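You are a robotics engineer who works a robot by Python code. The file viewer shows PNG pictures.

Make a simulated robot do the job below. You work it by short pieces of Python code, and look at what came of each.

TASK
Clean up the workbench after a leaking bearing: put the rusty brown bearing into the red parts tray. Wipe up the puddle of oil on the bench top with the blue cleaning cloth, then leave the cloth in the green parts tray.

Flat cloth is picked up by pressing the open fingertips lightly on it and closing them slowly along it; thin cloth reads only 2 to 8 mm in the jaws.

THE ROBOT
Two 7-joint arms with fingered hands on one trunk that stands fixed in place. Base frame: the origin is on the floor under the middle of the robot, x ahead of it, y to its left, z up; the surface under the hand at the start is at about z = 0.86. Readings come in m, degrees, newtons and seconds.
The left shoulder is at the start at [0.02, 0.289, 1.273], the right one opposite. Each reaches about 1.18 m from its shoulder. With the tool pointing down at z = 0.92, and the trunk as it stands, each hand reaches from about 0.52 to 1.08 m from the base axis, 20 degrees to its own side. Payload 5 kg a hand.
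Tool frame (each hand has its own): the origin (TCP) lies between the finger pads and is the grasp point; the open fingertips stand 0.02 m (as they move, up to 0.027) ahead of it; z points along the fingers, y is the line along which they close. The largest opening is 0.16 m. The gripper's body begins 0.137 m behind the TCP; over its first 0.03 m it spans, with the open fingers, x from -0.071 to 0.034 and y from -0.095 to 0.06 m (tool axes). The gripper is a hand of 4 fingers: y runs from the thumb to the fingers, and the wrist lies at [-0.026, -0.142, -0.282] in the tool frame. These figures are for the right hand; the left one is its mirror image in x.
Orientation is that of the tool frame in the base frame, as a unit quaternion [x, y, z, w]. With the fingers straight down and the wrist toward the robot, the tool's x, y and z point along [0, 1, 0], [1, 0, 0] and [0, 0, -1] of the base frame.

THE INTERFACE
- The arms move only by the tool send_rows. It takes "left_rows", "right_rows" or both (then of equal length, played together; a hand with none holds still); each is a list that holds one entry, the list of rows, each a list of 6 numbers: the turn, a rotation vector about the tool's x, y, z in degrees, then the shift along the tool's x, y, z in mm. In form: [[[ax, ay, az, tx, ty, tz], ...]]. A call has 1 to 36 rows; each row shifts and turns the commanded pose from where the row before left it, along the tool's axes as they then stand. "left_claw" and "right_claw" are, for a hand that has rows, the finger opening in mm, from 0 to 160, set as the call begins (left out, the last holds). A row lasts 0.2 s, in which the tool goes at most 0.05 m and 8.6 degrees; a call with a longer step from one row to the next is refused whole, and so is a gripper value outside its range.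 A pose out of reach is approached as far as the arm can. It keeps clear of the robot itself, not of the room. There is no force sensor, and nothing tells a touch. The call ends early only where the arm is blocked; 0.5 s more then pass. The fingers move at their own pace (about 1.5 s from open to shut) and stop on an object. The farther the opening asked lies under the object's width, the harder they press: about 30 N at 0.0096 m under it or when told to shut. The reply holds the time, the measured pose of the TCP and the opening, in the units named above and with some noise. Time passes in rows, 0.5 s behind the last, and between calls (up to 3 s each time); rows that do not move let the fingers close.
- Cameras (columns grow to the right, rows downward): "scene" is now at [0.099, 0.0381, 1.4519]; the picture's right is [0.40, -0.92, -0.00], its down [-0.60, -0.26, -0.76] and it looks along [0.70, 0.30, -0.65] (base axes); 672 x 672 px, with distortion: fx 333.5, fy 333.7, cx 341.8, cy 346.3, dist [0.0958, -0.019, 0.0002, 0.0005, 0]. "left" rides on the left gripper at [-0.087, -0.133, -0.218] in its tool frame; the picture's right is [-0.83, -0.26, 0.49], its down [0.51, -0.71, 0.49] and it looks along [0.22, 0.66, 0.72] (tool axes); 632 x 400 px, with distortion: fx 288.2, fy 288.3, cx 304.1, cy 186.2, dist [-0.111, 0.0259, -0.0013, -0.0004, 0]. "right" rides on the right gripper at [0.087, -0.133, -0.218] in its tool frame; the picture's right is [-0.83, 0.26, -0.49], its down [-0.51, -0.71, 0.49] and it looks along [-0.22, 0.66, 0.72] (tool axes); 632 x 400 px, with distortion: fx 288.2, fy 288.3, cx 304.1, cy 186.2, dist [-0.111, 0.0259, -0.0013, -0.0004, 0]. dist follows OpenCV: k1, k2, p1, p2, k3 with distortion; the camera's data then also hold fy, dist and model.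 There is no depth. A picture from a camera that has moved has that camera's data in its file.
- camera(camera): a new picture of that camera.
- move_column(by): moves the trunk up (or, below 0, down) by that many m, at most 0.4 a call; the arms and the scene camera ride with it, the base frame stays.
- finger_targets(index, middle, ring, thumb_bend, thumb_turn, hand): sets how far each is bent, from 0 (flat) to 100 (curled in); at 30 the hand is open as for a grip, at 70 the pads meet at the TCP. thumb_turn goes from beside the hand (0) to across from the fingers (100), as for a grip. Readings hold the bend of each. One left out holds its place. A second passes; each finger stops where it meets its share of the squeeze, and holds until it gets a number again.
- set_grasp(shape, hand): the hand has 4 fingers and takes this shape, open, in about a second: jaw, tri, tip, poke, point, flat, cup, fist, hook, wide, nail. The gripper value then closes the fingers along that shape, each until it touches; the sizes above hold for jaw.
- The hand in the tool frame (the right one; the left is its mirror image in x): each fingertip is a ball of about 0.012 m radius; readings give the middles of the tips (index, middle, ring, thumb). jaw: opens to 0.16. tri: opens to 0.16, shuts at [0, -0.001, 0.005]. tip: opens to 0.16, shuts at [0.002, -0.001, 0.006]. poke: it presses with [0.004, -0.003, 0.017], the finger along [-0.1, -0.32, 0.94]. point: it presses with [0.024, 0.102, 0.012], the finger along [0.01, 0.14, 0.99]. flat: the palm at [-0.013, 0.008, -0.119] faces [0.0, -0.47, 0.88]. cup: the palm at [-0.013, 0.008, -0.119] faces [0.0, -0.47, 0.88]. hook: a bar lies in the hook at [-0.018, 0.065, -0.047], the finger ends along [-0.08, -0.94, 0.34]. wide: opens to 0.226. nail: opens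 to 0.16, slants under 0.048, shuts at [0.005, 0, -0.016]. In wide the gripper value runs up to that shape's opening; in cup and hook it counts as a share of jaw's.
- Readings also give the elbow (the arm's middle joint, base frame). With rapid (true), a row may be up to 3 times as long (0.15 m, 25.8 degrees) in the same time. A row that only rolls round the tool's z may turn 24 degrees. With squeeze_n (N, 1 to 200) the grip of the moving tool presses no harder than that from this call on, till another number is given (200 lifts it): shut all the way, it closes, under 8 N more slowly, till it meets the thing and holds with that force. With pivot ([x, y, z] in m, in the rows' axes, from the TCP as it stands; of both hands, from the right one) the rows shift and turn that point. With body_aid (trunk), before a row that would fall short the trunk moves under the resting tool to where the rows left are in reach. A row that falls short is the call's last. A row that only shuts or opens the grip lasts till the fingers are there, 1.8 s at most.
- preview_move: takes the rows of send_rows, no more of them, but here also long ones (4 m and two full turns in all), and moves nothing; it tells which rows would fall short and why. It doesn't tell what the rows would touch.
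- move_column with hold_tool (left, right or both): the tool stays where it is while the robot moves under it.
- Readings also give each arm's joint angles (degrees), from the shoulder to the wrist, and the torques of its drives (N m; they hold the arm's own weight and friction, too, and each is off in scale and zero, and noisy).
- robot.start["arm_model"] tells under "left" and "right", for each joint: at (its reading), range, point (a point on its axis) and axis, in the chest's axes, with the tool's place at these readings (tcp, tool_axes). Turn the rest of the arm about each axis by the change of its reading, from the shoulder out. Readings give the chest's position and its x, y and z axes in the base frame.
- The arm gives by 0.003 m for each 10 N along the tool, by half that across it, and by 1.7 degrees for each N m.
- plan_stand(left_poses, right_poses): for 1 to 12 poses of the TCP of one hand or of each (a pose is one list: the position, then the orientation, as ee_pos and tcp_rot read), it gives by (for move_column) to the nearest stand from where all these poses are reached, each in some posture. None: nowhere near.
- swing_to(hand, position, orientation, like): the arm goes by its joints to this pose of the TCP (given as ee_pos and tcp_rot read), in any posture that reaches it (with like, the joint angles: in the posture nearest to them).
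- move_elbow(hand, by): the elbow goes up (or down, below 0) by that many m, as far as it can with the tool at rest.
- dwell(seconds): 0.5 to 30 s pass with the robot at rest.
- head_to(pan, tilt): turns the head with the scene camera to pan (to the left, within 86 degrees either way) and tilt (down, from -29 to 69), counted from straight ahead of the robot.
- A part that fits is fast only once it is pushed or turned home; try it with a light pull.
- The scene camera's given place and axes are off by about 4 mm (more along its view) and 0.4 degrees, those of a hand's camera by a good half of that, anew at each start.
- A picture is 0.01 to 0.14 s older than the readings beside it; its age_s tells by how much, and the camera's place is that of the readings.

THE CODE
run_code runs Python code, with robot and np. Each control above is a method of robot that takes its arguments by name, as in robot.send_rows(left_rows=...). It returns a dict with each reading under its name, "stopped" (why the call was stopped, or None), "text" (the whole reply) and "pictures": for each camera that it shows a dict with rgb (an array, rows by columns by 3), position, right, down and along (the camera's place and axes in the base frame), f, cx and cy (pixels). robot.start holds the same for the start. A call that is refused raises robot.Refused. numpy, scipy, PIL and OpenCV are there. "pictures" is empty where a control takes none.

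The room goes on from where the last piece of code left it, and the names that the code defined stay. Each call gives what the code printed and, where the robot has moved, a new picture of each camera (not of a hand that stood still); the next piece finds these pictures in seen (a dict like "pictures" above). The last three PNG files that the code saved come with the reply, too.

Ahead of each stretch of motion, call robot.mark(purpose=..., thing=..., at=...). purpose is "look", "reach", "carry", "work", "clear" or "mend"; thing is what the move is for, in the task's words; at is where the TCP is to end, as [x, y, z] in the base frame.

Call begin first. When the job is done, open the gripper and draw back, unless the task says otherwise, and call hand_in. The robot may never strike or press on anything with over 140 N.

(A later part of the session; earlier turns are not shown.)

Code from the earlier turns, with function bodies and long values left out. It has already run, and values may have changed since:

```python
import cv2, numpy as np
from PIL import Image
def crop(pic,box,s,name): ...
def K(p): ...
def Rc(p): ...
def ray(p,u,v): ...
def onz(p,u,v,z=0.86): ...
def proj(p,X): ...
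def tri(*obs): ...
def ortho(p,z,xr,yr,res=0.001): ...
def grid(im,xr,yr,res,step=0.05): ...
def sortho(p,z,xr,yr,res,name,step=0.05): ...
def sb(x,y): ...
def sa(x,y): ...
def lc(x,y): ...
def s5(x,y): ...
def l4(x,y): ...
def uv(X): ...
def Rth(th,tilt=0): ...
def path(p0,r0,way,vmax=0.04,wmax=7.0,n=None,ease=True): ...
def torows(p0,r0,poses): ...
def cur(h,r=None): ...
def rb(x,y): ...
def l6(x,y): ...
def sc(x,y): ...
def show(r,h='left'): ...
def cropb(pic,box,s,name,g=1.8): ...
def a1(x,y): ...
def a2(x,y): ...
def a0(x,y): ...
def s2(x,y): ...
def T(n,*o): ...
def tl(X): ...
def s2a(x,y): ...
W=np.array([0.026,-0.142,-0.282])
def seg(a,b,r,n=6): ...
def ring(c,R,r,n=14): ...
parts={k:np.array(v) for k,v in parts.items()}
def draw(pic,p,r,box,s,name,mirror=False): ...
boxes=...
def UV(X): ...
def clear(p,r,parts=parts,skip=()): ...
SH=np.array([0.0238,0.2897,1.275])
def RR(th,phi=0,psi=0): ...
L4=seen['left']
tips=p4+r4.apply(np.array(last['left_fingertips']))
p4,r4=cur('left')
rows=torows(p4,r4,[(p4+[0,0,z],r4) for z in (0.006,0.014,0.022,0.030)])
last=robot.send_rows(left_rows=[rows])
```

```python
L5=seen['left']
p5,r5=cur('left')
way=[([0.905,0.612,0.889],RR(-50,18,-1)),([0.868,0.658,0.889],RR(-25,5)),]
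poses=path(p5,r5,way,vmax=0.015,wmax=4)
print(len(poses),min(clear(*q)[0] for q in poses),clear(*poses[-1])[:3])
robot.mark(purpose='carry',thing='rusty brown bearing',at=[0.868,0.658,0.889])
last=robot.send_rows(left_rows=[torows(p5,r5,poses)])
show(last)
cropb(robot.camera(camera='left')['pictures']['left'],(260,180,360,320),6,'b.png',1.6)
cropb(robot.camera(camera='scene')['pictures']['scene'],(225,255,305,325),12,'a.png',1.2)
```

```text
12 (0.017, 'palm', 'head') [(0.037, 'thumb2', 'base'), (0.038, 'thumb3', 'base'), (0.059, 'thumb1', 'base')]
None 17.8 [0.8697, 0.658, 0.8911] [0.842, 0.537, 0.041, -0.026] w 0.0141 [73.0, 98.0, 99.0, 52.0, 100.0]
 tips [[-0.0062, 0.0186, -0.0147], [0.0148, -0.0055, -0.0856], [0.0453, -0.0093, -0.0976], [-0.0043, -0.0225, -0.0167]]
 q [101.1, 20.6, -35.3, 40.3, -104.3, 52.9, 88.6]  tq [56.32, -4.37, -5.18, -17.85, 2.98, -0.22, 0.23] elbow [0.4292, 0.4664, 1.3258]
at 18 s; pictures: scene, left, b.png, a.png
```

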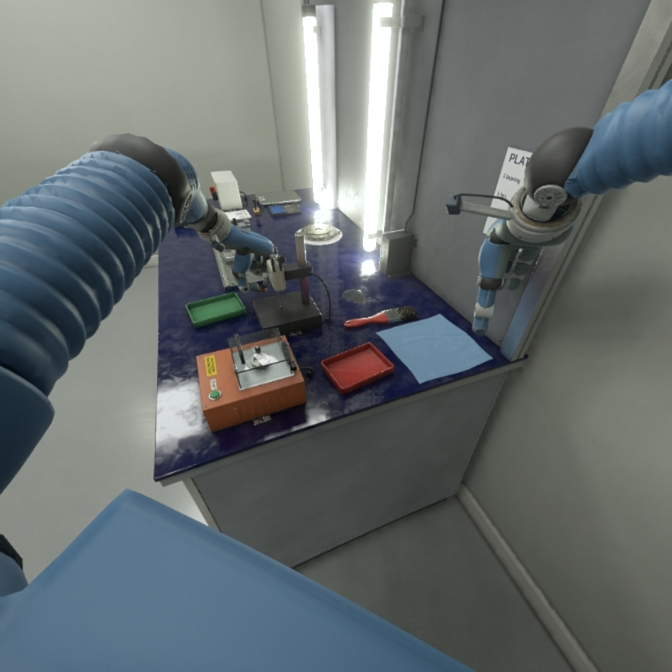

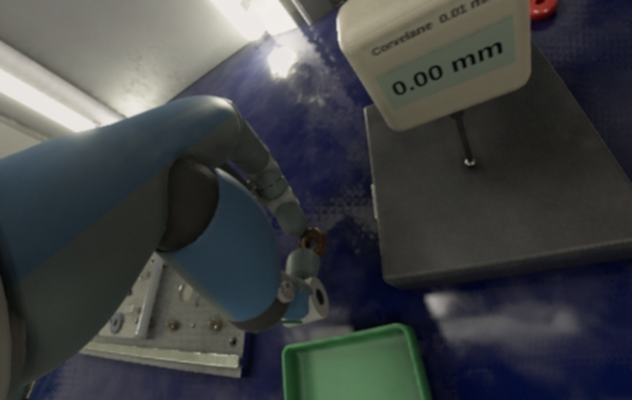

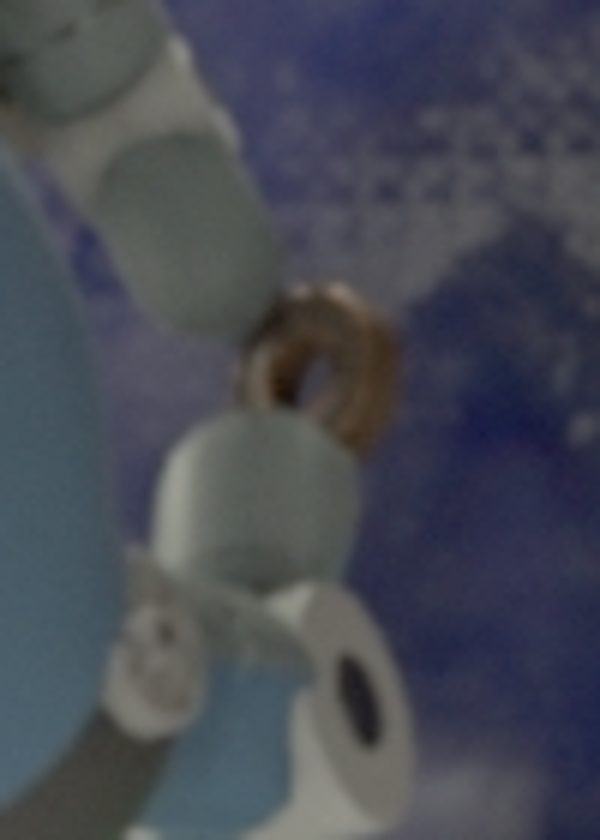

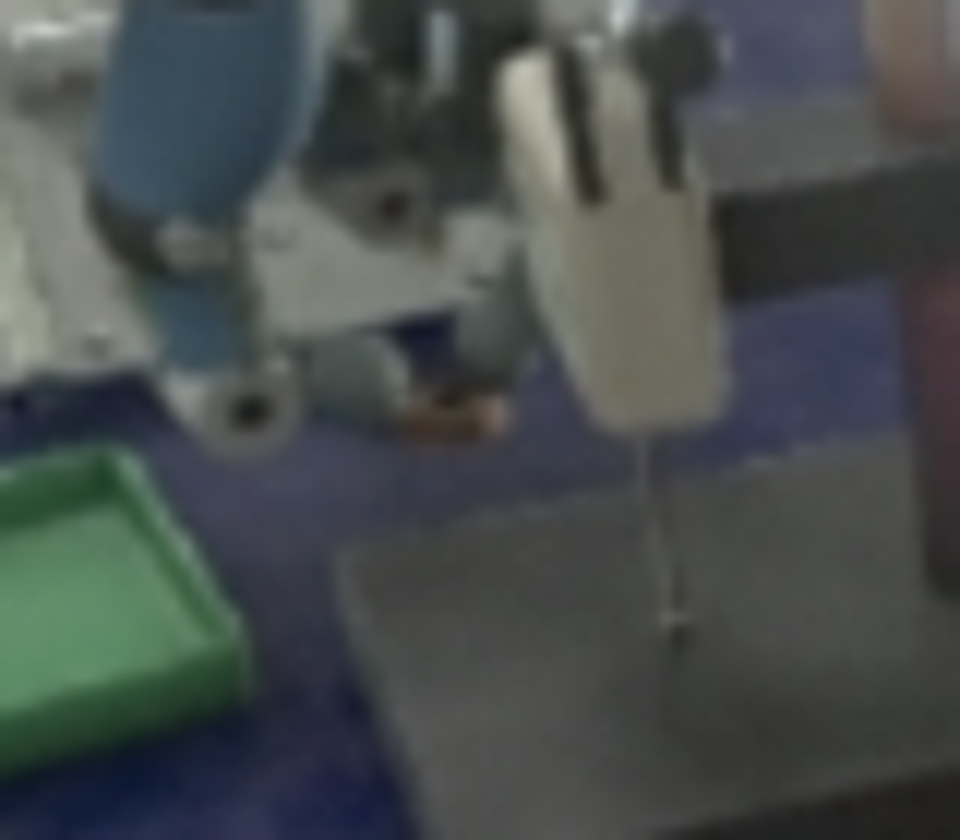

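```python
L6=seen['left'];S6=seen['scene']
p6,r6=cur('left')
X,e=tri((L6,260+318/6-.5,180+375/6-.5),(S6,225+450/12-.5,255+415/12-.5)); print(X,e,r6.inv().apply(X-p6).round(4))
# scene camera offset check on thumb joint
X2,e=tri((L6,260+358/6-.5,180+700/6-.5),(S6,225+252/12-.5,255+412/12-.5)); print('IP',r6.inv().apply(X2-p6).round(4),e)
def g(pic): 
    a=np.asarray(pic['rgb']).astype(float)/255; return (np.clip(a*1.5,0,1)**(1/1.5)*255).astype(np.uint8)[215:280,280:340]
im=np.hstack([cv2.resize(g(q),None,fx=9,fy=9,interpolation=cv2.INTER_CUBIC) for q in (L5,L6)])
for y in range(0,im.shape[0],45): im[y,:]=(im[y,:]*0.6+100)
for x in range(0,im.shape[1],45): im[:,x]=(im[:,x]*0.6+100)
Image.fromarray(im).save('a.png')
```

```text
[0.8668 0.6511 0.8835] [0.0017, 0.0017] [-0.0082  0.0003  0.0068]
IP [-0.0071 -0.0561 -0.0154] [0.0, 0.0]
at 18 s; pictures: a.png
```

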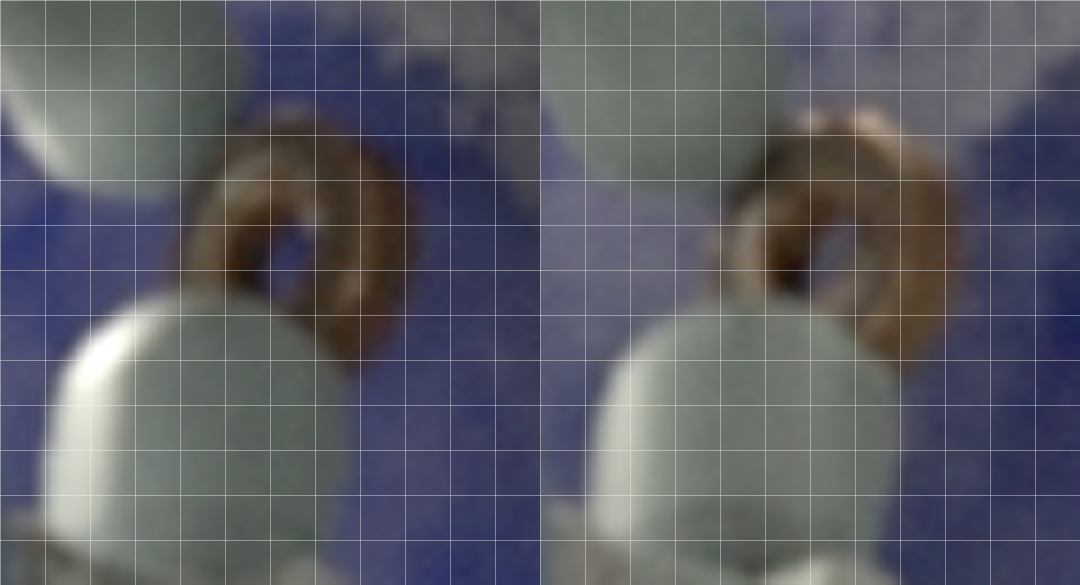

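```python
ringc=np.array([-0.009,0,0.003])
rt=RR(-25,12,-6); pt=np.array([0.677,0.240,0.871])-rt.apply(ringc)
p6,r6=cur('left')
way=[([0.83,0.675,0.95],RR(-25,5)),([0.70,0.66,1.02],RR(-25,6)),([0.595,0.54,1.05],RR(-25,8,-2)),([0.60,0.37,1.045],RR(-25,10,-4)),([0.665,0.258,0.97],rt),(pt+[0,0,0.03],rt)]
posesL=path(p6,r6,way,vmax=0.035,wmax=5)+[(pt+[0,0,z],rt) for z in (0.018,0.008,0)]
print(len(posesL),[clear(*q)[0] for q in posesL])
pr,rr=cur('right')
posesR=path(pr,rr,[([0.50,-0.17,1.08],Rth(15))],n=14); posesR+= [posesR[-1]]*(len(posesL)-len(posesR))
rowsL=torows(p6,r6,posesL); rowsR=torows(pr,rr,posesR)
print(robot.preview_move(left_rows=[rowsL],right_rows=[rowsR])['text'])
```

```text
27 [(0.045, 'thumb3', 'base'), (0.058, 'thumb3', 'base'), (0.063, 'palm', 'head'), (0.053, 'palm', 'head'), (0.051, 'index', 'head'), (0.043, 'index', 'head'), (0.051, 'index', 'head'), (0.065, 'index', 'cap'), (0.064, 'index', 'posts'), (0.066, 'index', 'posts'), (0.062, 'index', 'lever2'), (0.045, 'index', 'lever2'), (0.031, 'index', 'lever2'), (0.041, 'index', 'lever2'), (0.042, 'thumb2', 'guard'), (0.04, 'thumb2', 'guard'), (0.037, 'thumb2', 'guard'), (0.028, 'thumb2', 'guard'), (0.023, 'thumb2', 'guard'), (0.039, 'thumb2', 'guard'), (0.064, 'thumb2', 'guard'), (0.068, 'thumb2', 'machine'), (0.069, 'thumb2', 'machine'), (0.071, 'thumb2', 'machine'), (0.069, 'cuff', 'guard'), (0.061, 'cuff', 'guard'), (0.054, 'cuff', 'guard')]
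every row is in reach
left fingertips at the last pose, as now bent (base frame): [[0.692, 0.232, 0.89], [0.666, 0.251, 0.959], [0.673, 0.278, 0.977], [0.655, 0.252, 0.887]]
right fingertips at the last pose, as now bent (base frame): [[0.583, -0.137, 1.076], [0.592, -0.166, 1.075], [0.6, -0.194, 1.081], [0.408, -0.196, 1.077]]
at 18 s; pictures: scene
```

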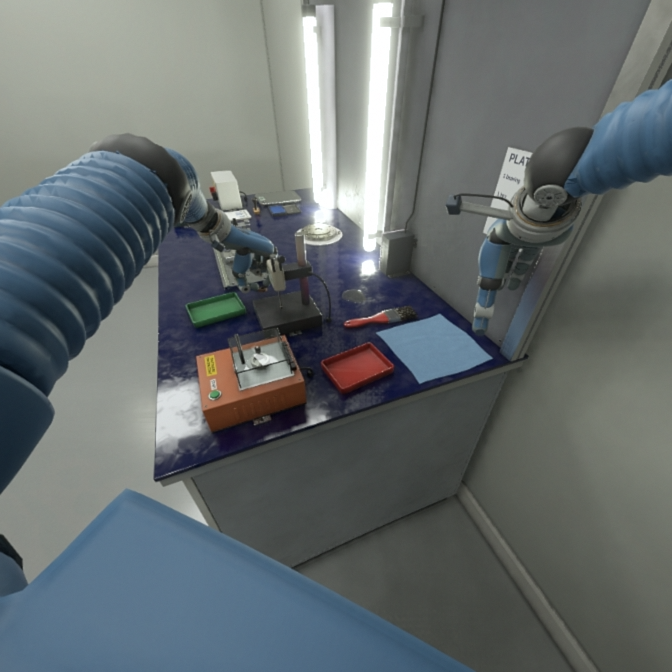

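```python
way=[([0.825,0.682,0.95],RR(-25,5)),([0.69,0.662,1.025],RR(-25,6)),([0.578,0.53,1.055],RR(-25,8,-2)),([0.595,0.355,1.055],RR(-25,10,-4)),([0.668,0.252,0.98],rt),(pt+[0,0,0.03],rt)]
posesL=path(p6,r6,way,vmax=0.035,wmax=5)+[(pt+[0,0,z],rt) for z in (0.018,0.008,0)]
print(len(posesL),min(clear(*q)[0] for q in posesL))
posesR=path(pr,rr,[([0.50,-0.17,1.08],Rth(15))],n=14); posesR+= [posesR[-1]]*(len(posesL)-len(posesR))
robot.mark(purpose='carry',thing='rusty brown bearing',at=pt.round(4).tolist())
last=robot.send_rows(left_rows=[torows(p6,r6,posesL)],right_rows=[torows(pr,rr,posesR)])
show(last); print(pt); show(last,'right')
cropb(robot.camera(camera='left')['pictures']['left'],(220,140,420,360),4,'b.png',1.4)
cropb(robot.camera(camera='scene')['pictures']['scene'],(310,320,410,410),10,'a.png',1.2)
```

```text
29 (0.037, 'thumb2', 'guard')
None 25.0 [0.6809, 0.247, 0.8739] [0.84, 0.529, 0.118, -0.011] w 0.0141 [73.0, 97.0, 99.0, 53.0, 100.0]
 tips [[-0.0062, 0.0191, -0.0139], [0.0148, -0.0055, -0.0856], [0.0449, -0.009, -0.0958], [-0.0028, -0.0233, -0.0168]]
 q [129.6, -12.4, -9.2, 118.2, -27.5, 38.1, 9.6]  tq [44.23, 4.03, -5.52, -9.85, 1.17, 3.75, 0.27] elbow [0.3799, 0.1967, 1.5256]
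[0.68017408 0.24754885 0.87578957]
None 25.0 [0.499, -0.1716, 1.0792] [0.607, 0.795, 0.002, 0.0] w 0.1597 [30.0, 30.0, 30.0, 30.0, 97.0]
 tips [[0.0117, 0.0903, 0.0051], [-0.0194, 0.0921, 0.0065], [-0.0483, 0.0928, -0.0005], [0.0001, -0.0931, 0.0023]]
 q [153.3, 38.4, 35.8, 140.9, 72.2, 42.0, -92.9]  tq [27.48, -7.42, 16.21, -12.45, -2.44, -0.48, 0.3] elbow [0.207, -0.5533, 1.5856]
at 25 s; pictures: scene, right, left, b.png, a.png
```

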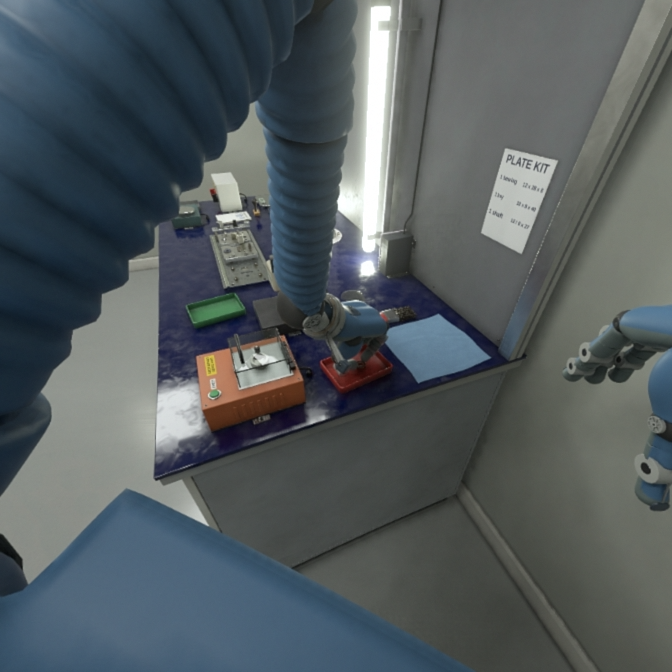

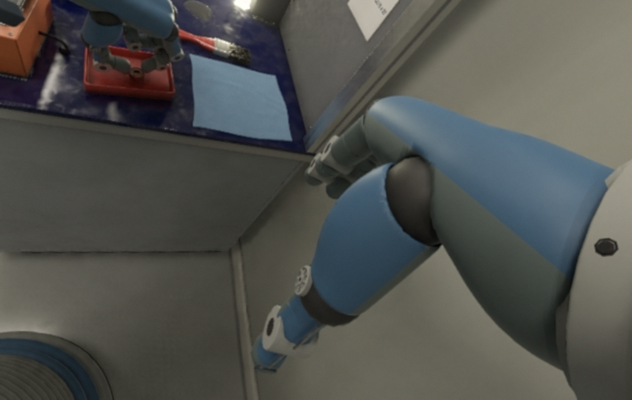

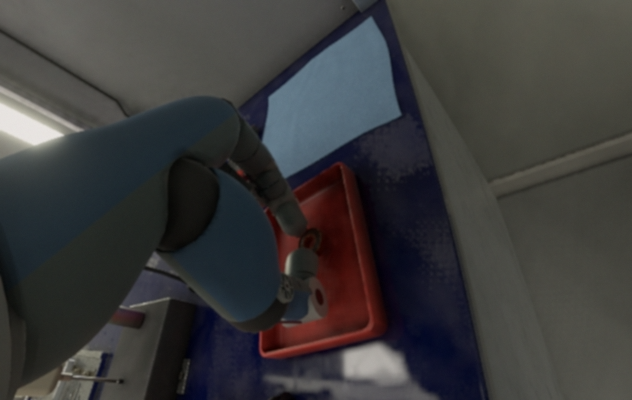

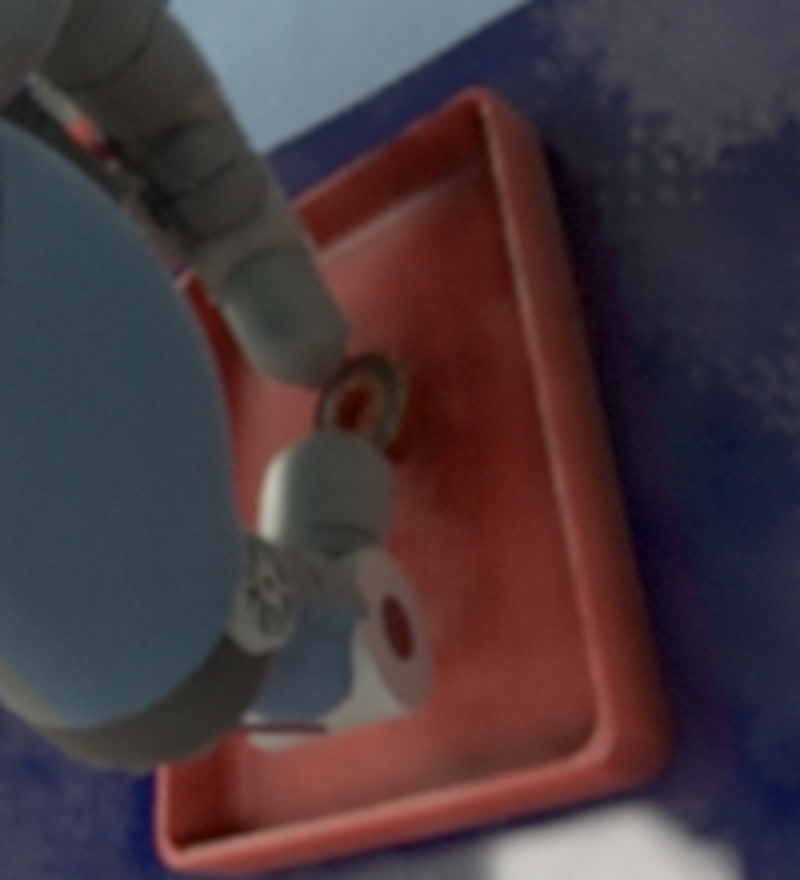

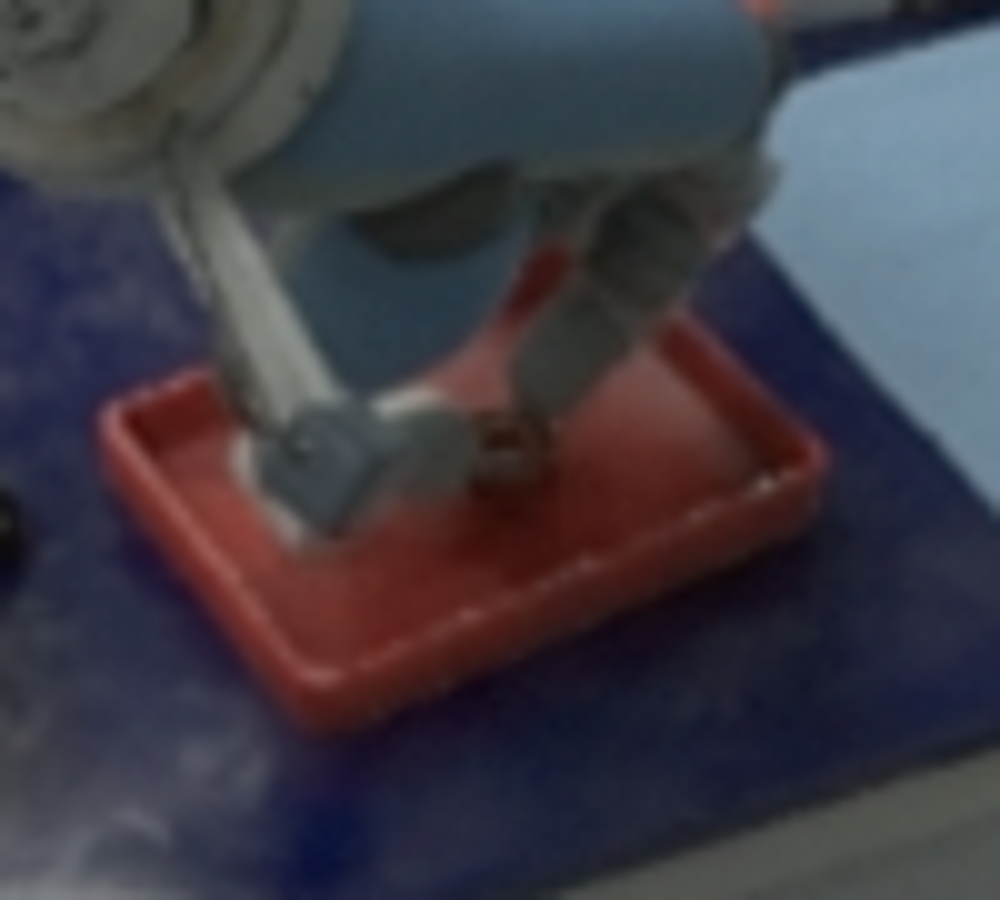

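```python
p,r=cur('left')
up=p+[0.012,-0.012,0.07]
robot.mark(purpose='clear',thing='rusty brown bearing',at=up.round(4).tolist())
poses=[(p,r),(p,r),(p+[0,0,0.012],r),(p+[0.002,-0.002,0.034],r),(p+[0.007,-0.007,0.056],RR(-22,9,-4)),(up,RR(-18,6,-2))]
last=robot.send_rows(left_rows=[torows(p,r,poses)],left_claw=38)
show(last)
robot.mark(purpose='reach',thing='blue cleaning cloth',at=[0.841,0.098,0.89])
last=robot.set_grasp(shape='jaw',hand='left')
show(last)
```

```text
None 28.0 [0.6925, 0.2369, 0.9438] [0.808, 0.586, 0.051, -0.018] w 0.037 [70.0, 93.0, 95.0, 43.0, 100.0]
 tips [[-0.0058, 0.0311, -0.0143], [0.0146, -0.0057, -0.0743], [0.0453, -0.0111, -0.0869], [-0.0028, -0.0322, -0.0168]]
 q [139.1, -4.9, -2.4, 114.8, -33.6, 18.2, 18.9]  tq [43.13, 2.79, -2.57, -12.54, 0.61, 3.2, 0.06] elbow [0.3363, 0.2537, 1.5894]
None 28.9 [0.693, 0.2366, 0.9434] [0.809, 0.585, 0.052, -0.017] w 0.1436 [32.0, 36.0, 37.0, 34.0, 98.0]
 tips [[-0.01, 0.0907, 0.0052], [0.0201, 0.0808, 0.0056], [0.0478, 0.0794, 0.0019], [-0.0019, -0.0912, 0.0029]]
 q [139.0, -4.9, -2.5, 114.9, -33.6, 18.5, 18.8]  tq [43.5, 2.48, -2.08, -12.54, 0.8, 3.57, 0.2] elbow [0.3355, 0.2555, 1.5877]
at 29 s; pictures: scene, left
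```

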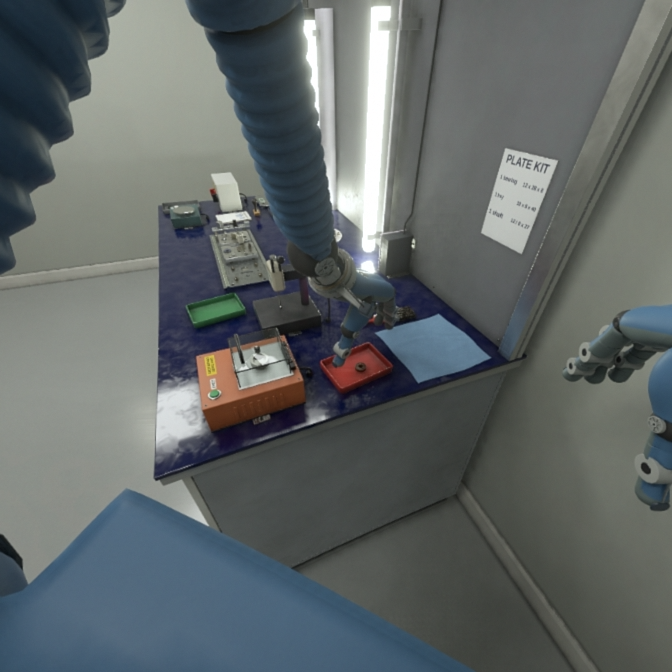

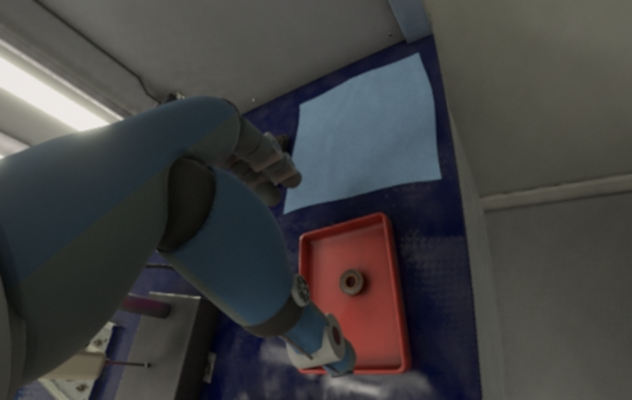

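```python
jaw=dict(parts)
jaw['index']=np.array(seg([-0.012,0.05,-0.095],[-0.011,0.075,-0.045],0.014)+seg([-0.011,0.075,-0.045],[-0.011,0.047,0.012],0.012))
jaw['curled']=np.array(seg([0.05,0.05,-0.095],[0.05,0.075,-0.045],0.014)+seg([0.05,0.075,-0.045],[0.048,0.047,0.012],0.012))
jaw['thumb2']=np.array(seg([0,-0.066,-0.062],[0,-0.066,-0.02],0.017)); jaw['thumb3']=np.array(seg([0,-0.066,-0.02],[0,-0.048,0.012],0.0145))
rc=RR(30); pc=np.array([0.841,0.098,0.897])-rc.apply([0.006,0,0])
p,r=cur('left')
poses=path(p,r,[([0.79,0.145,0.94],RR(15,1)),(pc,rc)],vmax=0.035,wmax=6.5)
print(len(poses),min(clear(*q,parts=jaw)[0] for q in poses))
pv=robot.preview_move(left_rows=[torows(p,r,poses+[(pc-[0,0,0.02],rc)])])['text'];print(pv)
assert pv.startswith('every row')
robot.mark(purpose='reach',thing='blue cleaning cloth',at=pc.round(4).tolist())
last=robot.send_rows(left_rows=[torows(p,r,poses)],left_claw=72,squeeze_n=25)
show(last);print(pc)
```

```text
10 (0.079, 'cam', 'panel')
every row is in reach
left fingertips at the last pose, as now bent (base frame): [[0.929, 0.13, 0.873], [0.913, 0.156, 0.871], [0.9, 0.181, 0.878], [0.764, 0.046, 0.875]]
None 32.3 [0.8444, 0.0921, 0.8988] [0.498, 0.867, 0.001, 0.001] w 0.0726 [52.0, 52.0, 52.0, 52.0, 100.0]
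 tips [[-0.0101, 0.0479, 0.0052], [0.0189, 0.049, 0.0066], [0.0484, 0.0487, -0.0001], [0.0006, -0.0512, 0.0051]]
 q [120.7, -23.0, 2.0, 74.4, -45.4, -27.6, 91.2]  tq [53.58, 9.08, -6.75, -17.39, -1.59, 0.1, 0.23] elbow [0.3912, 0.116, 1.4571]
[0.844      0.09280385 0.897     ]
at 32 s; pictures: scene, left
```

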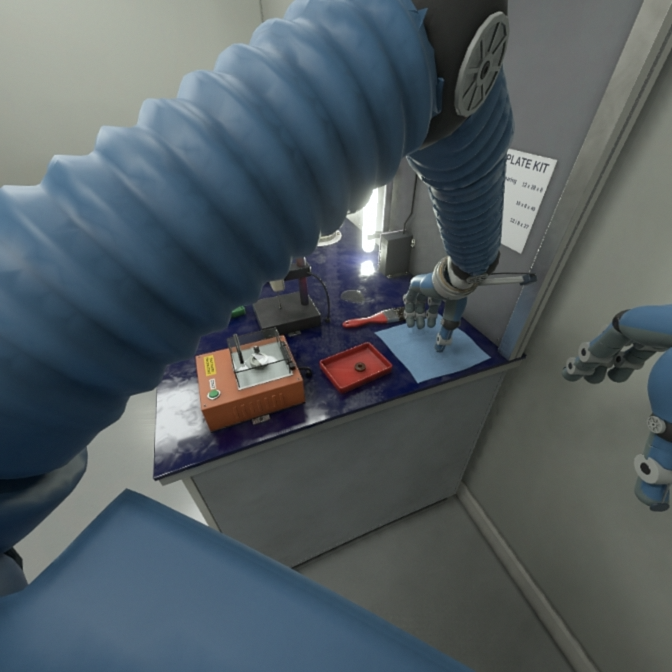

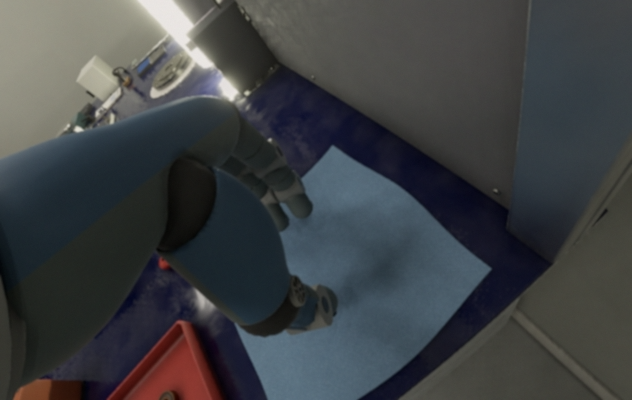

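```python
p,r=cur('left')
robot.mark(purpose='reach',thing='blue cleaning cloth',at=[0.844,0.092,0.877])
poses=[(np.r_[p[:2],z],r) for z in (0.890,0.883,0.879,0.8765)]
last=robot.send_rows(left_rows=[torows(p,r,poses)])
show(last);print(last['chest position'],last['chest axes'])
```

```text
None 33.6 [0.8454, 0.0918, 0.881] [0.498, 0.867, 0.001, 0.0] w 0.0727 [52.0, 52.0, 52.0, 52.0, 100.0]
 tips [[-0.0101, 0.0479, 0.0052], [0.0192, 0.0483, 0.006], [0.0484, 0.0487, -0.0001], [0.0009, -0.0496, 0.0046]]
 q [118.5, -20.5, 5.0, 73.4, -53.7, -29.3, 96.5]  tq [45.08, 7.09, -3.01, -13.63, -1.15, 0.06, 0.19] elbow [0.4035, 0.1307, 1.4433]
[0.0083, -0.0026, 1.2733] [[1.0, 0.0001, -0.0063], [-0.0001, 1.0, 0.002], [0.0063, -0.002, 1.0]]
at 34 s; pictures: scene, left
```

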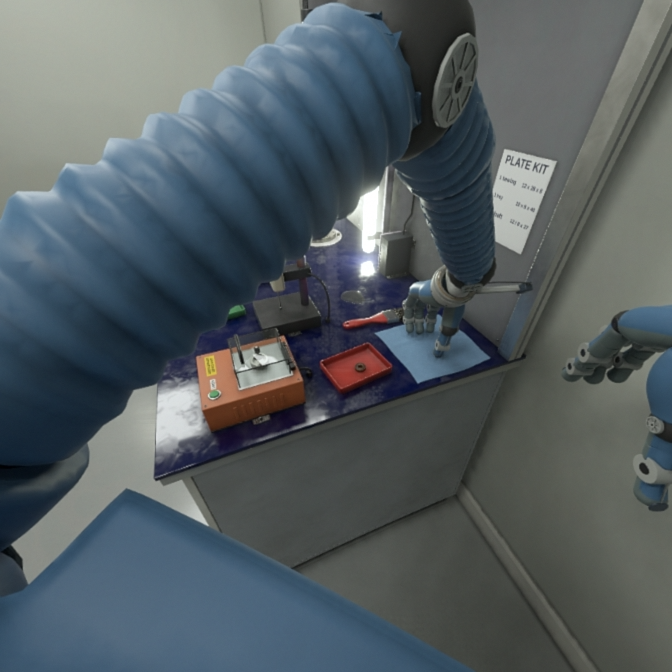

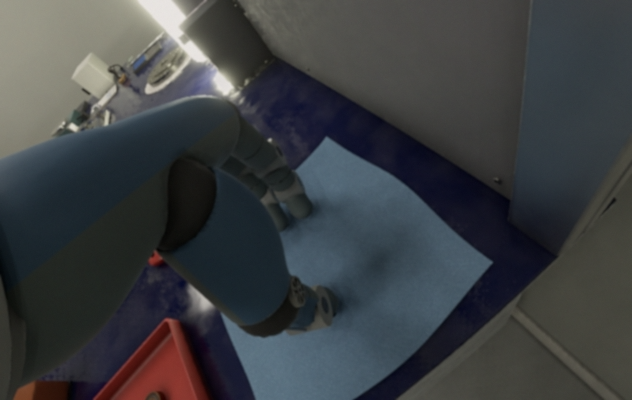

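```python
last=robot.send_rows(left_rows=[[[0,0,0,0,0,0]]*8],left_claw=0,squeeze_n=7.5)
show(last)
```

```text
None 35.9 [0.8455, 0.0915, 0.88] [0.499, 0.866, 0.0, 0.001] w 0.0449 [62.0, 65.0, 69.0, 57.0, 100.0]
 tips [[-0.0115, 0.0295, 0.0061], [0.0194, 0.0217, 0.0052], [0.048, 0.0155, 0.0001], [-0.0002, -0.0484, 0.0052]]
 q [118.5, -20.3, 5.1, 73.4, -53.8, -29.1, 96.5]  tq [44.63, 7.23, -2.71, -12.88, -0.94, -0.18, 0.0] elbow [0.4028, 0.1319, 1.4451]
at 36 s; pictures: scene, left
```

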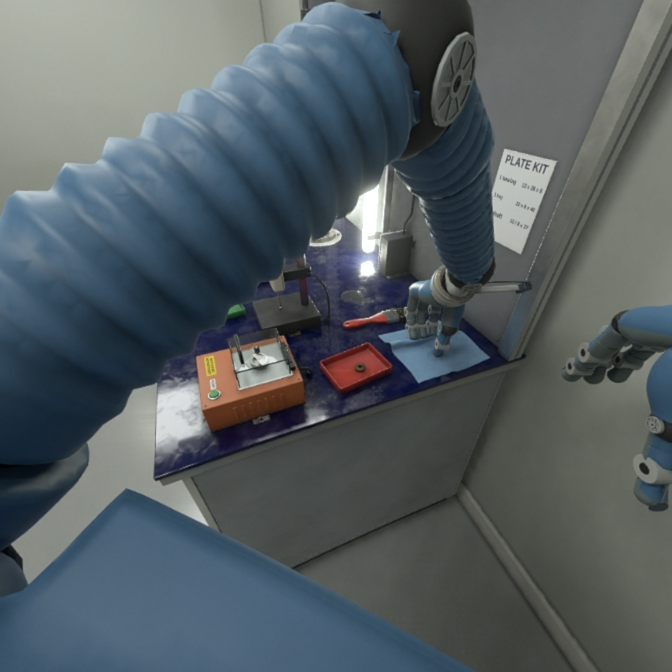

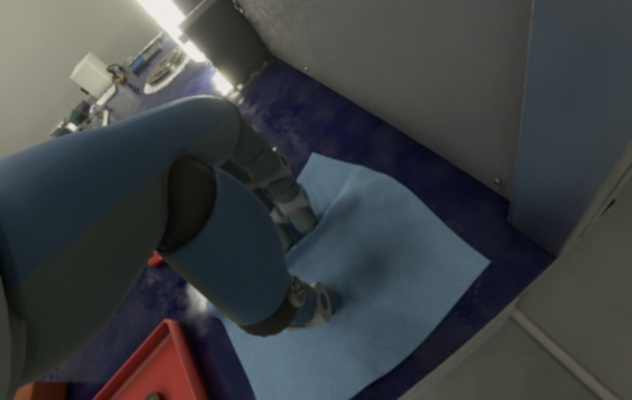

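```python
last=robot.send_rows(left_rows=[[[0,0,0,0,0,-0.5]]*2+[[0,0,0,0,0,0]]*3],left_claw=0,squeeze_n=25)
show(last)
cropb(robot.camera(camera='left')['pictures']['left'],(200,120,500,400),3,'b.png',1.4)
cropb(robot.camera(camera='right')['pictures']['right'],(150,0,330,160),6,'a.png',1.3)
```

```text
None 40.3 [0.8449, 0.0894, 0.8788] [0.498, 0.867, 0.0, 0.001] w 0.002 [71.0, 72.0, 71.0, 64.0, 100.0]
 tips [[-0.0105, 0.001, 0.006], [0.0184, -0.0006, 0.0035], [0.0479, 0.005, 0.0012], [-0.0005, -0.0221, 0.0036]]
 q [118.4, -18.7, 7.7, 73.6, -58.2, -30.7, 98.9]  tq [48.09, 8.89, -3.6, -14.41, -1.5, -0.55, 0.21] elbow [0.4082, 0.1433, 1.4437]
at 40 s; pictures: scene, left, b.png, a.png
```

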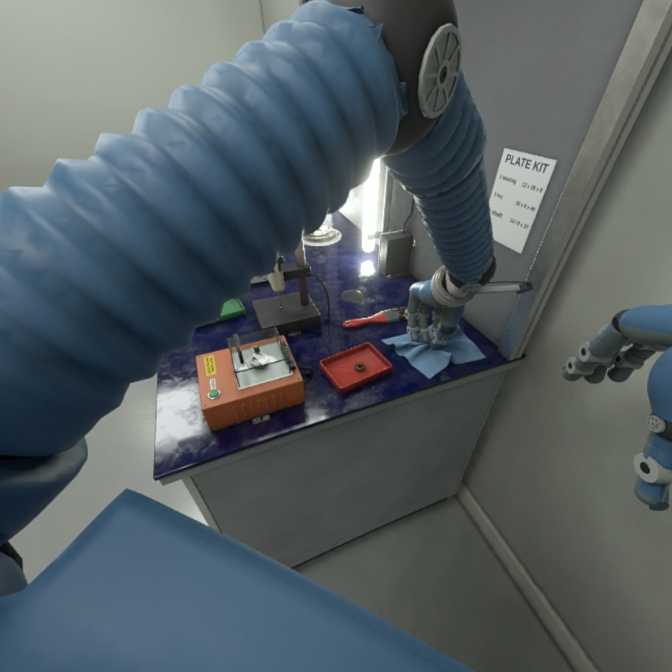

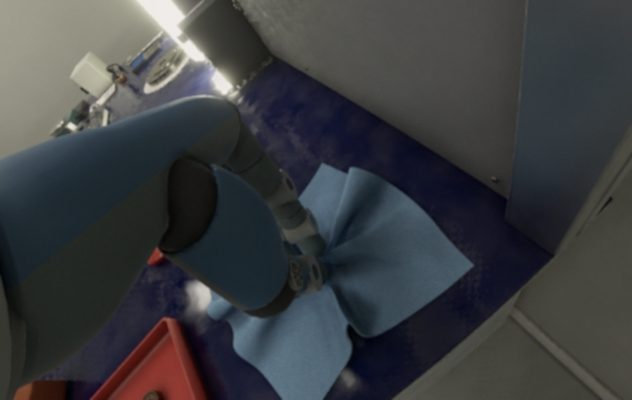

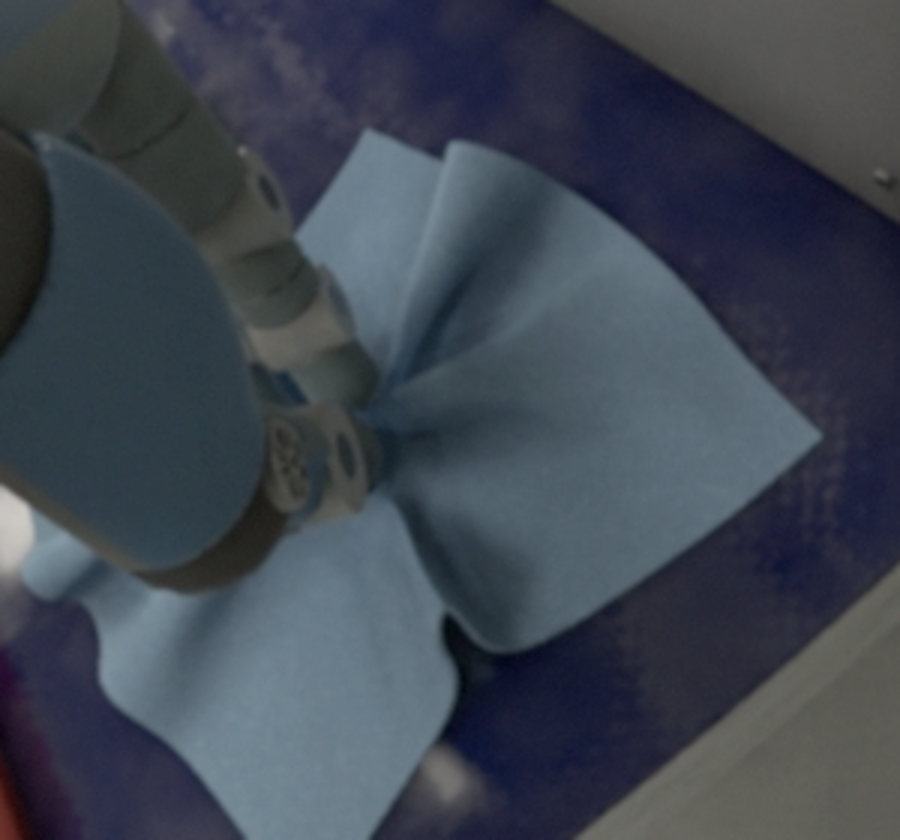

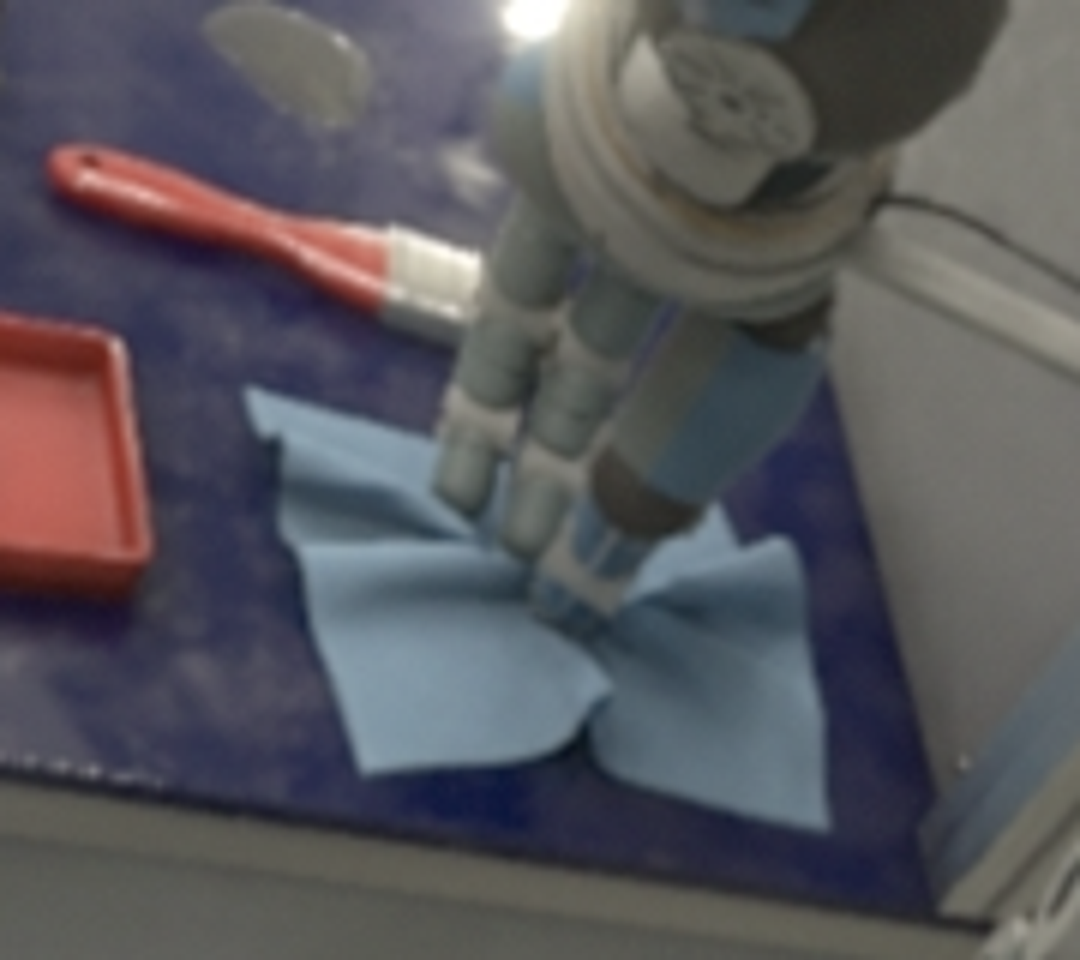

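```python
boxes['lamp']=([1.15,-0.64,0.88],[1.32,-0.53,2.0])
shut=dict(jaw)
shut['index']=np.array(seg([-0.012,0.05,-0.095],[-0.011,0.045,-0.04],0.014)+seg([-0.011,0.045,-0.04],[-0.011,0.005,0.006],0.012))
shut['curled']=np.array(seg([0.05,0.05,-0.095],[0.05,0.045,-0.04],0.014)+seg([0.05,0.045,-0.04],[0.048,0.008,0.001],0.012))
shut['thumb2']=np.array(seg([0,-0.06,-0.062],[0,-0.045,-0.02],0.017)); shut['thumb3']=np.array(seg([0,-0.045,-0.02],[0,-0.02,0.004],0.0145))
rw=RR(30,0,6)
PC=np.array([0.993,0.381])
for dx,dy in [(0,0),(0.04,0.01),(-0.045,0),(0,0.04),(0,-0.045),(-0.03,0.03)]:
    q=np.r_[PC+[dx,dy],0.882]; print(dx,dy,np.linalg.norm(q+rw.apply(W)-SH).round(3),clear(q,rw,parts=shut)[:2])
p,r=cur('left')
ph=np.array([1.0,0.378,1.05])
way=[(p+[0,0,0.08],r),(p+[0.015,0.025,0.165],r),([0.93,0.25,1.06],RR(30,0,4)),(ph,rw)]
poses=path(p,r,way,vmax=0.035,wmax=6)
print(len(poses),min(clear(*q,parts=shut)[0] for q in poses))
pv=robot.preview_move(left_rows=[torows(p,r,poses+[(ph-[0,0,0.17],rw),(ph+[0.035,0.015,-0.17],rw)])])['text'];print(pv)
robot.mark(purpose='carry',thing='blue cleaning cloth',at=ph.tolist())
last=robot.send_rows(left_rows=[torows(p,r,poses)],left_claw=0,squeeze_n=30)
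show(last)
```

```text
0 0 0.867 [(0.046, 'palm', 'cable'), (0.062, 'cuff', 'cable')]
0.04 0.01 0.907 [(0.075, 'palm', 'cable'), (0.076, 'cuff', 'cable')]
-0.045 0 0.822 [(0.01, 'palm', 'cable'), (0.032, 'curled', 'cable')]
0 0.04 0.87 [(0.04, 'cuff', 'col'), (0.042, 'palm', 'cable')]
0 -0.045 0.865 [(0.07, 'palm', 'cable'), (0.079, 'palm', 'gbox')]
-0.03 0.03 0.84 [(0.02, 'palm', 'cable'), (0.028, 'cuff', 'col')]
16 (0.076, 'cam', 'panel')
left hand would fall short: row 16, 17, 18 (row 16: the arm is stretched; short by 0.015 m and 0.0 degrees; no clear posture reaches the last pose from here; it does with the tool turned by [-8.0, -29.0, 2.0] degrees about the base axes; with body_aid the robot looks for a place from which the rows are in reach)
left fingertips at the last pose, as now bent (base frame): [[1.04, 0.387, 0.873], [1.024, 0.412, 0.875], [1.015, 0.44, 0.876], [1.015, 0.385, 0.877]]
None 44.6 [0.9946, 0.3679, 1.0492] [0.5, 0.864, -0.046, -0.032] w 0.0007 [71.0, 73.0, 71.0, 64.0, 100.0]
 tips [[-0.0108, 0.0019, 0.0064], [0.0186, -0.0014, 0.0031], [0.0479, 0.005, 0.0012], [-0.0014, -0.0209, 0.0028]]
 q [101.7, 6.6, 29.6, 15.1, -47.8, -62.6, 35.2]  tq [63.82, 0.22, 2.01, -19.36, -1.12, 2.46, 0.24] elbow [0.4634, 0.3236, 1.3336]
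at 45 s; pictures: scene, left
```

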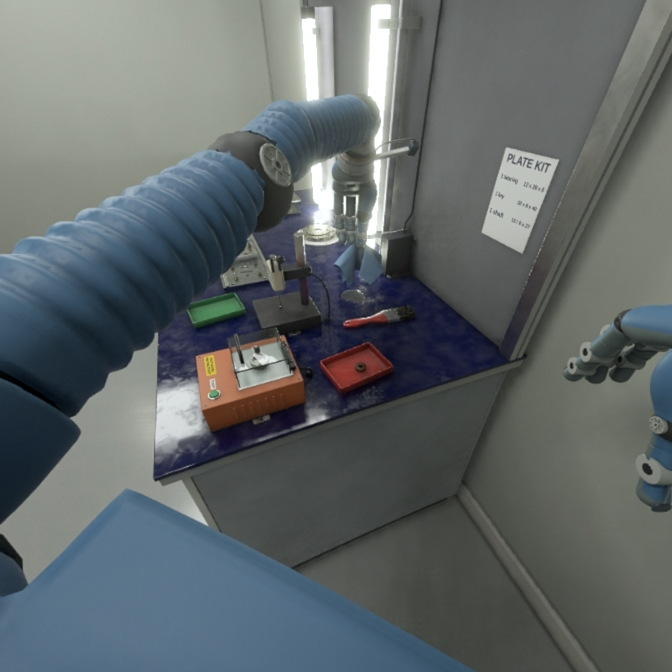

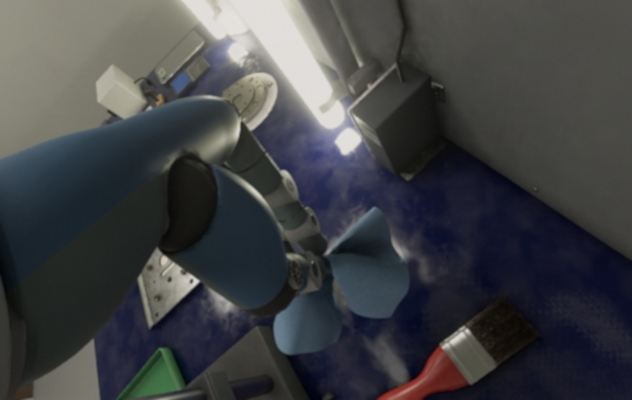

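```python
L7=seen['left'];S7=seen['scene'];R7=robot.camera(camera='right')['pictures']['right']
cropb(S7,(300,210,430,340),8,'a.png',1.1)
cropb(L7,(240,170,470,400),4,'b.png',1.5)
cropb(R7,(130,0,290,100),6,'c.png',1.3)
for th,psi in [(30,-6),(30,-10),(35,-10),(25,-10),(30,-13)]:
  rw=RR(th,0,psi); print(th,psi)
  for dx,dy in [(0,0),(0.045,0.0),(-0.045,0),(0,0.04),(0,-0.045),(-0.03,0.02)]:
    q=np.r_[PC+[dx,dy],0.882]; print('  ',dx,dy,np.linalg.norm(q+rw.apply(W)-SH).round(3),clear(q,rw,parts=shut)[:2])
```

```text
30 -6
   0 0 0.819 [(0.029, 'palm', 'cable'), (0.039, 'cuff', 'cable')]
   0.045 0.0 0.863 [(0.059, 'palm', 'cable'), (0.063, 'cuff', 'cable')]
   -0.045 0 0.774 [(-0.001, 'palm', 'cable'), (0.032, 'curled', 'cable')]
   0 0.04 0.821 [(0.012, 'palm', 'cable'), (0.025, 'cuff', 'cable')]
   0 -0.045 0.819 [(0.058, 'palm', 'cable'), (0.065, 'cuff', 'cable')]
   -0.03 0.02 0.79 [(-0.004, 'palm', 'cable'), (0.023, 'cuff', 'cable')]
30 -10
   0 0 0.805 [(0.024, 'palm', 'cable'), (0.031, 'cuff', 'cable')]
   0.045 0.0 0.85 [(0.054, 'palm', 'cable'), (0.055, 'cuff', 'cable')]
   -0.045 0 0.761 [(-0.005, 'palm', 'cable'), (0.032, 'curled', 'cable')]
   0 0.04 0.807 [(0.003, 'palm', 'cable'), (0.016, 'cuff', 'cable')]
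   0 -0.045 0.805 [(0.054, 'palm', 'cable'), (0.061, 'cuff', 'cable')]
   -0.03 0.02 0.776 [(-0.008, 'palm', 'cable'), (0.018, 'cuff', 'cable')]
35 -10
   0 0 0.812 [(0.029, 'palm', 'cable'), (0.038, 'cuff', 'cable')]
   0.045 0.0 0.856 [(0.06, 'palm', 'cable'), (0.064, 'cuff', 'cable')]
   -0.045 0 0.767 [(-0.002, 'palm', 'cable'), (0.029, 'curled', 'cable')]
   0 0.04 0.813 [(0.005, 'palm', 'cable'), (0.019, 'cuff', 'cable')]
   0 -0.045 0.813 [(0.059, 'palm', 'cable'), (0.071, 'cuff', 'cable')]
   -0.03 0.02 0.783 [(-0.005, 'palm', 'cable'), (0.022, 'cuff', 'cable')]
25 -10
   0 0 0.8 [(0.02, 'palm', 'cable'), (0.023, 'cuff', 'cable')]
   0.045 0.0 0.845 [(0.046, 'cuff', 'cable'), (0.048, 'palm', 'cable')]
   -0.045 0 0.756 [(-0.007, 'palm', 'cable'), (0.029, 'cuff', 'cable')]
   0 0.04 0.803 [(0.003, 'palm', 'cable'), (0.011, 'cuff', 'cable')]
   0 -0.045 0.799 [(0.048, 'palm', 'cable'), (0.051, 'cuff', 'cable')]
   -0.03 0.02 0.772 [(-0.01, 'palm', 'cable'), (0.015, 'cuff', 'cable')]
30 -13
   0 0 0.796 [(0.021, 'palm', 'cable'), (0.025, 'cuff', 'cable')]
   0.045 0.0 0.84 [(0.048, 'cuff', 'cable'), (0.049, 'palm', 'cable')]
   -0.045 0 0.752 [(-0.008, 'palm', 'cable'), (0.032, 'curled', 'cable')]
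   0 0.04 0.797 [(-0.003, 'palm', 'cable'), (0.008, 'cuff', 'cable')]
   0 -0.045 0.796 [(0.05, 'palm', 'cable'), (0.06, 'cuff', 'cable')]
   -0.03 0.02 0.767 [(-0.011, 'palm', 'cable'), (0.017, 'cuff', 'cable')]
at 47 s; pictures: a.png, b.png, c.png
```

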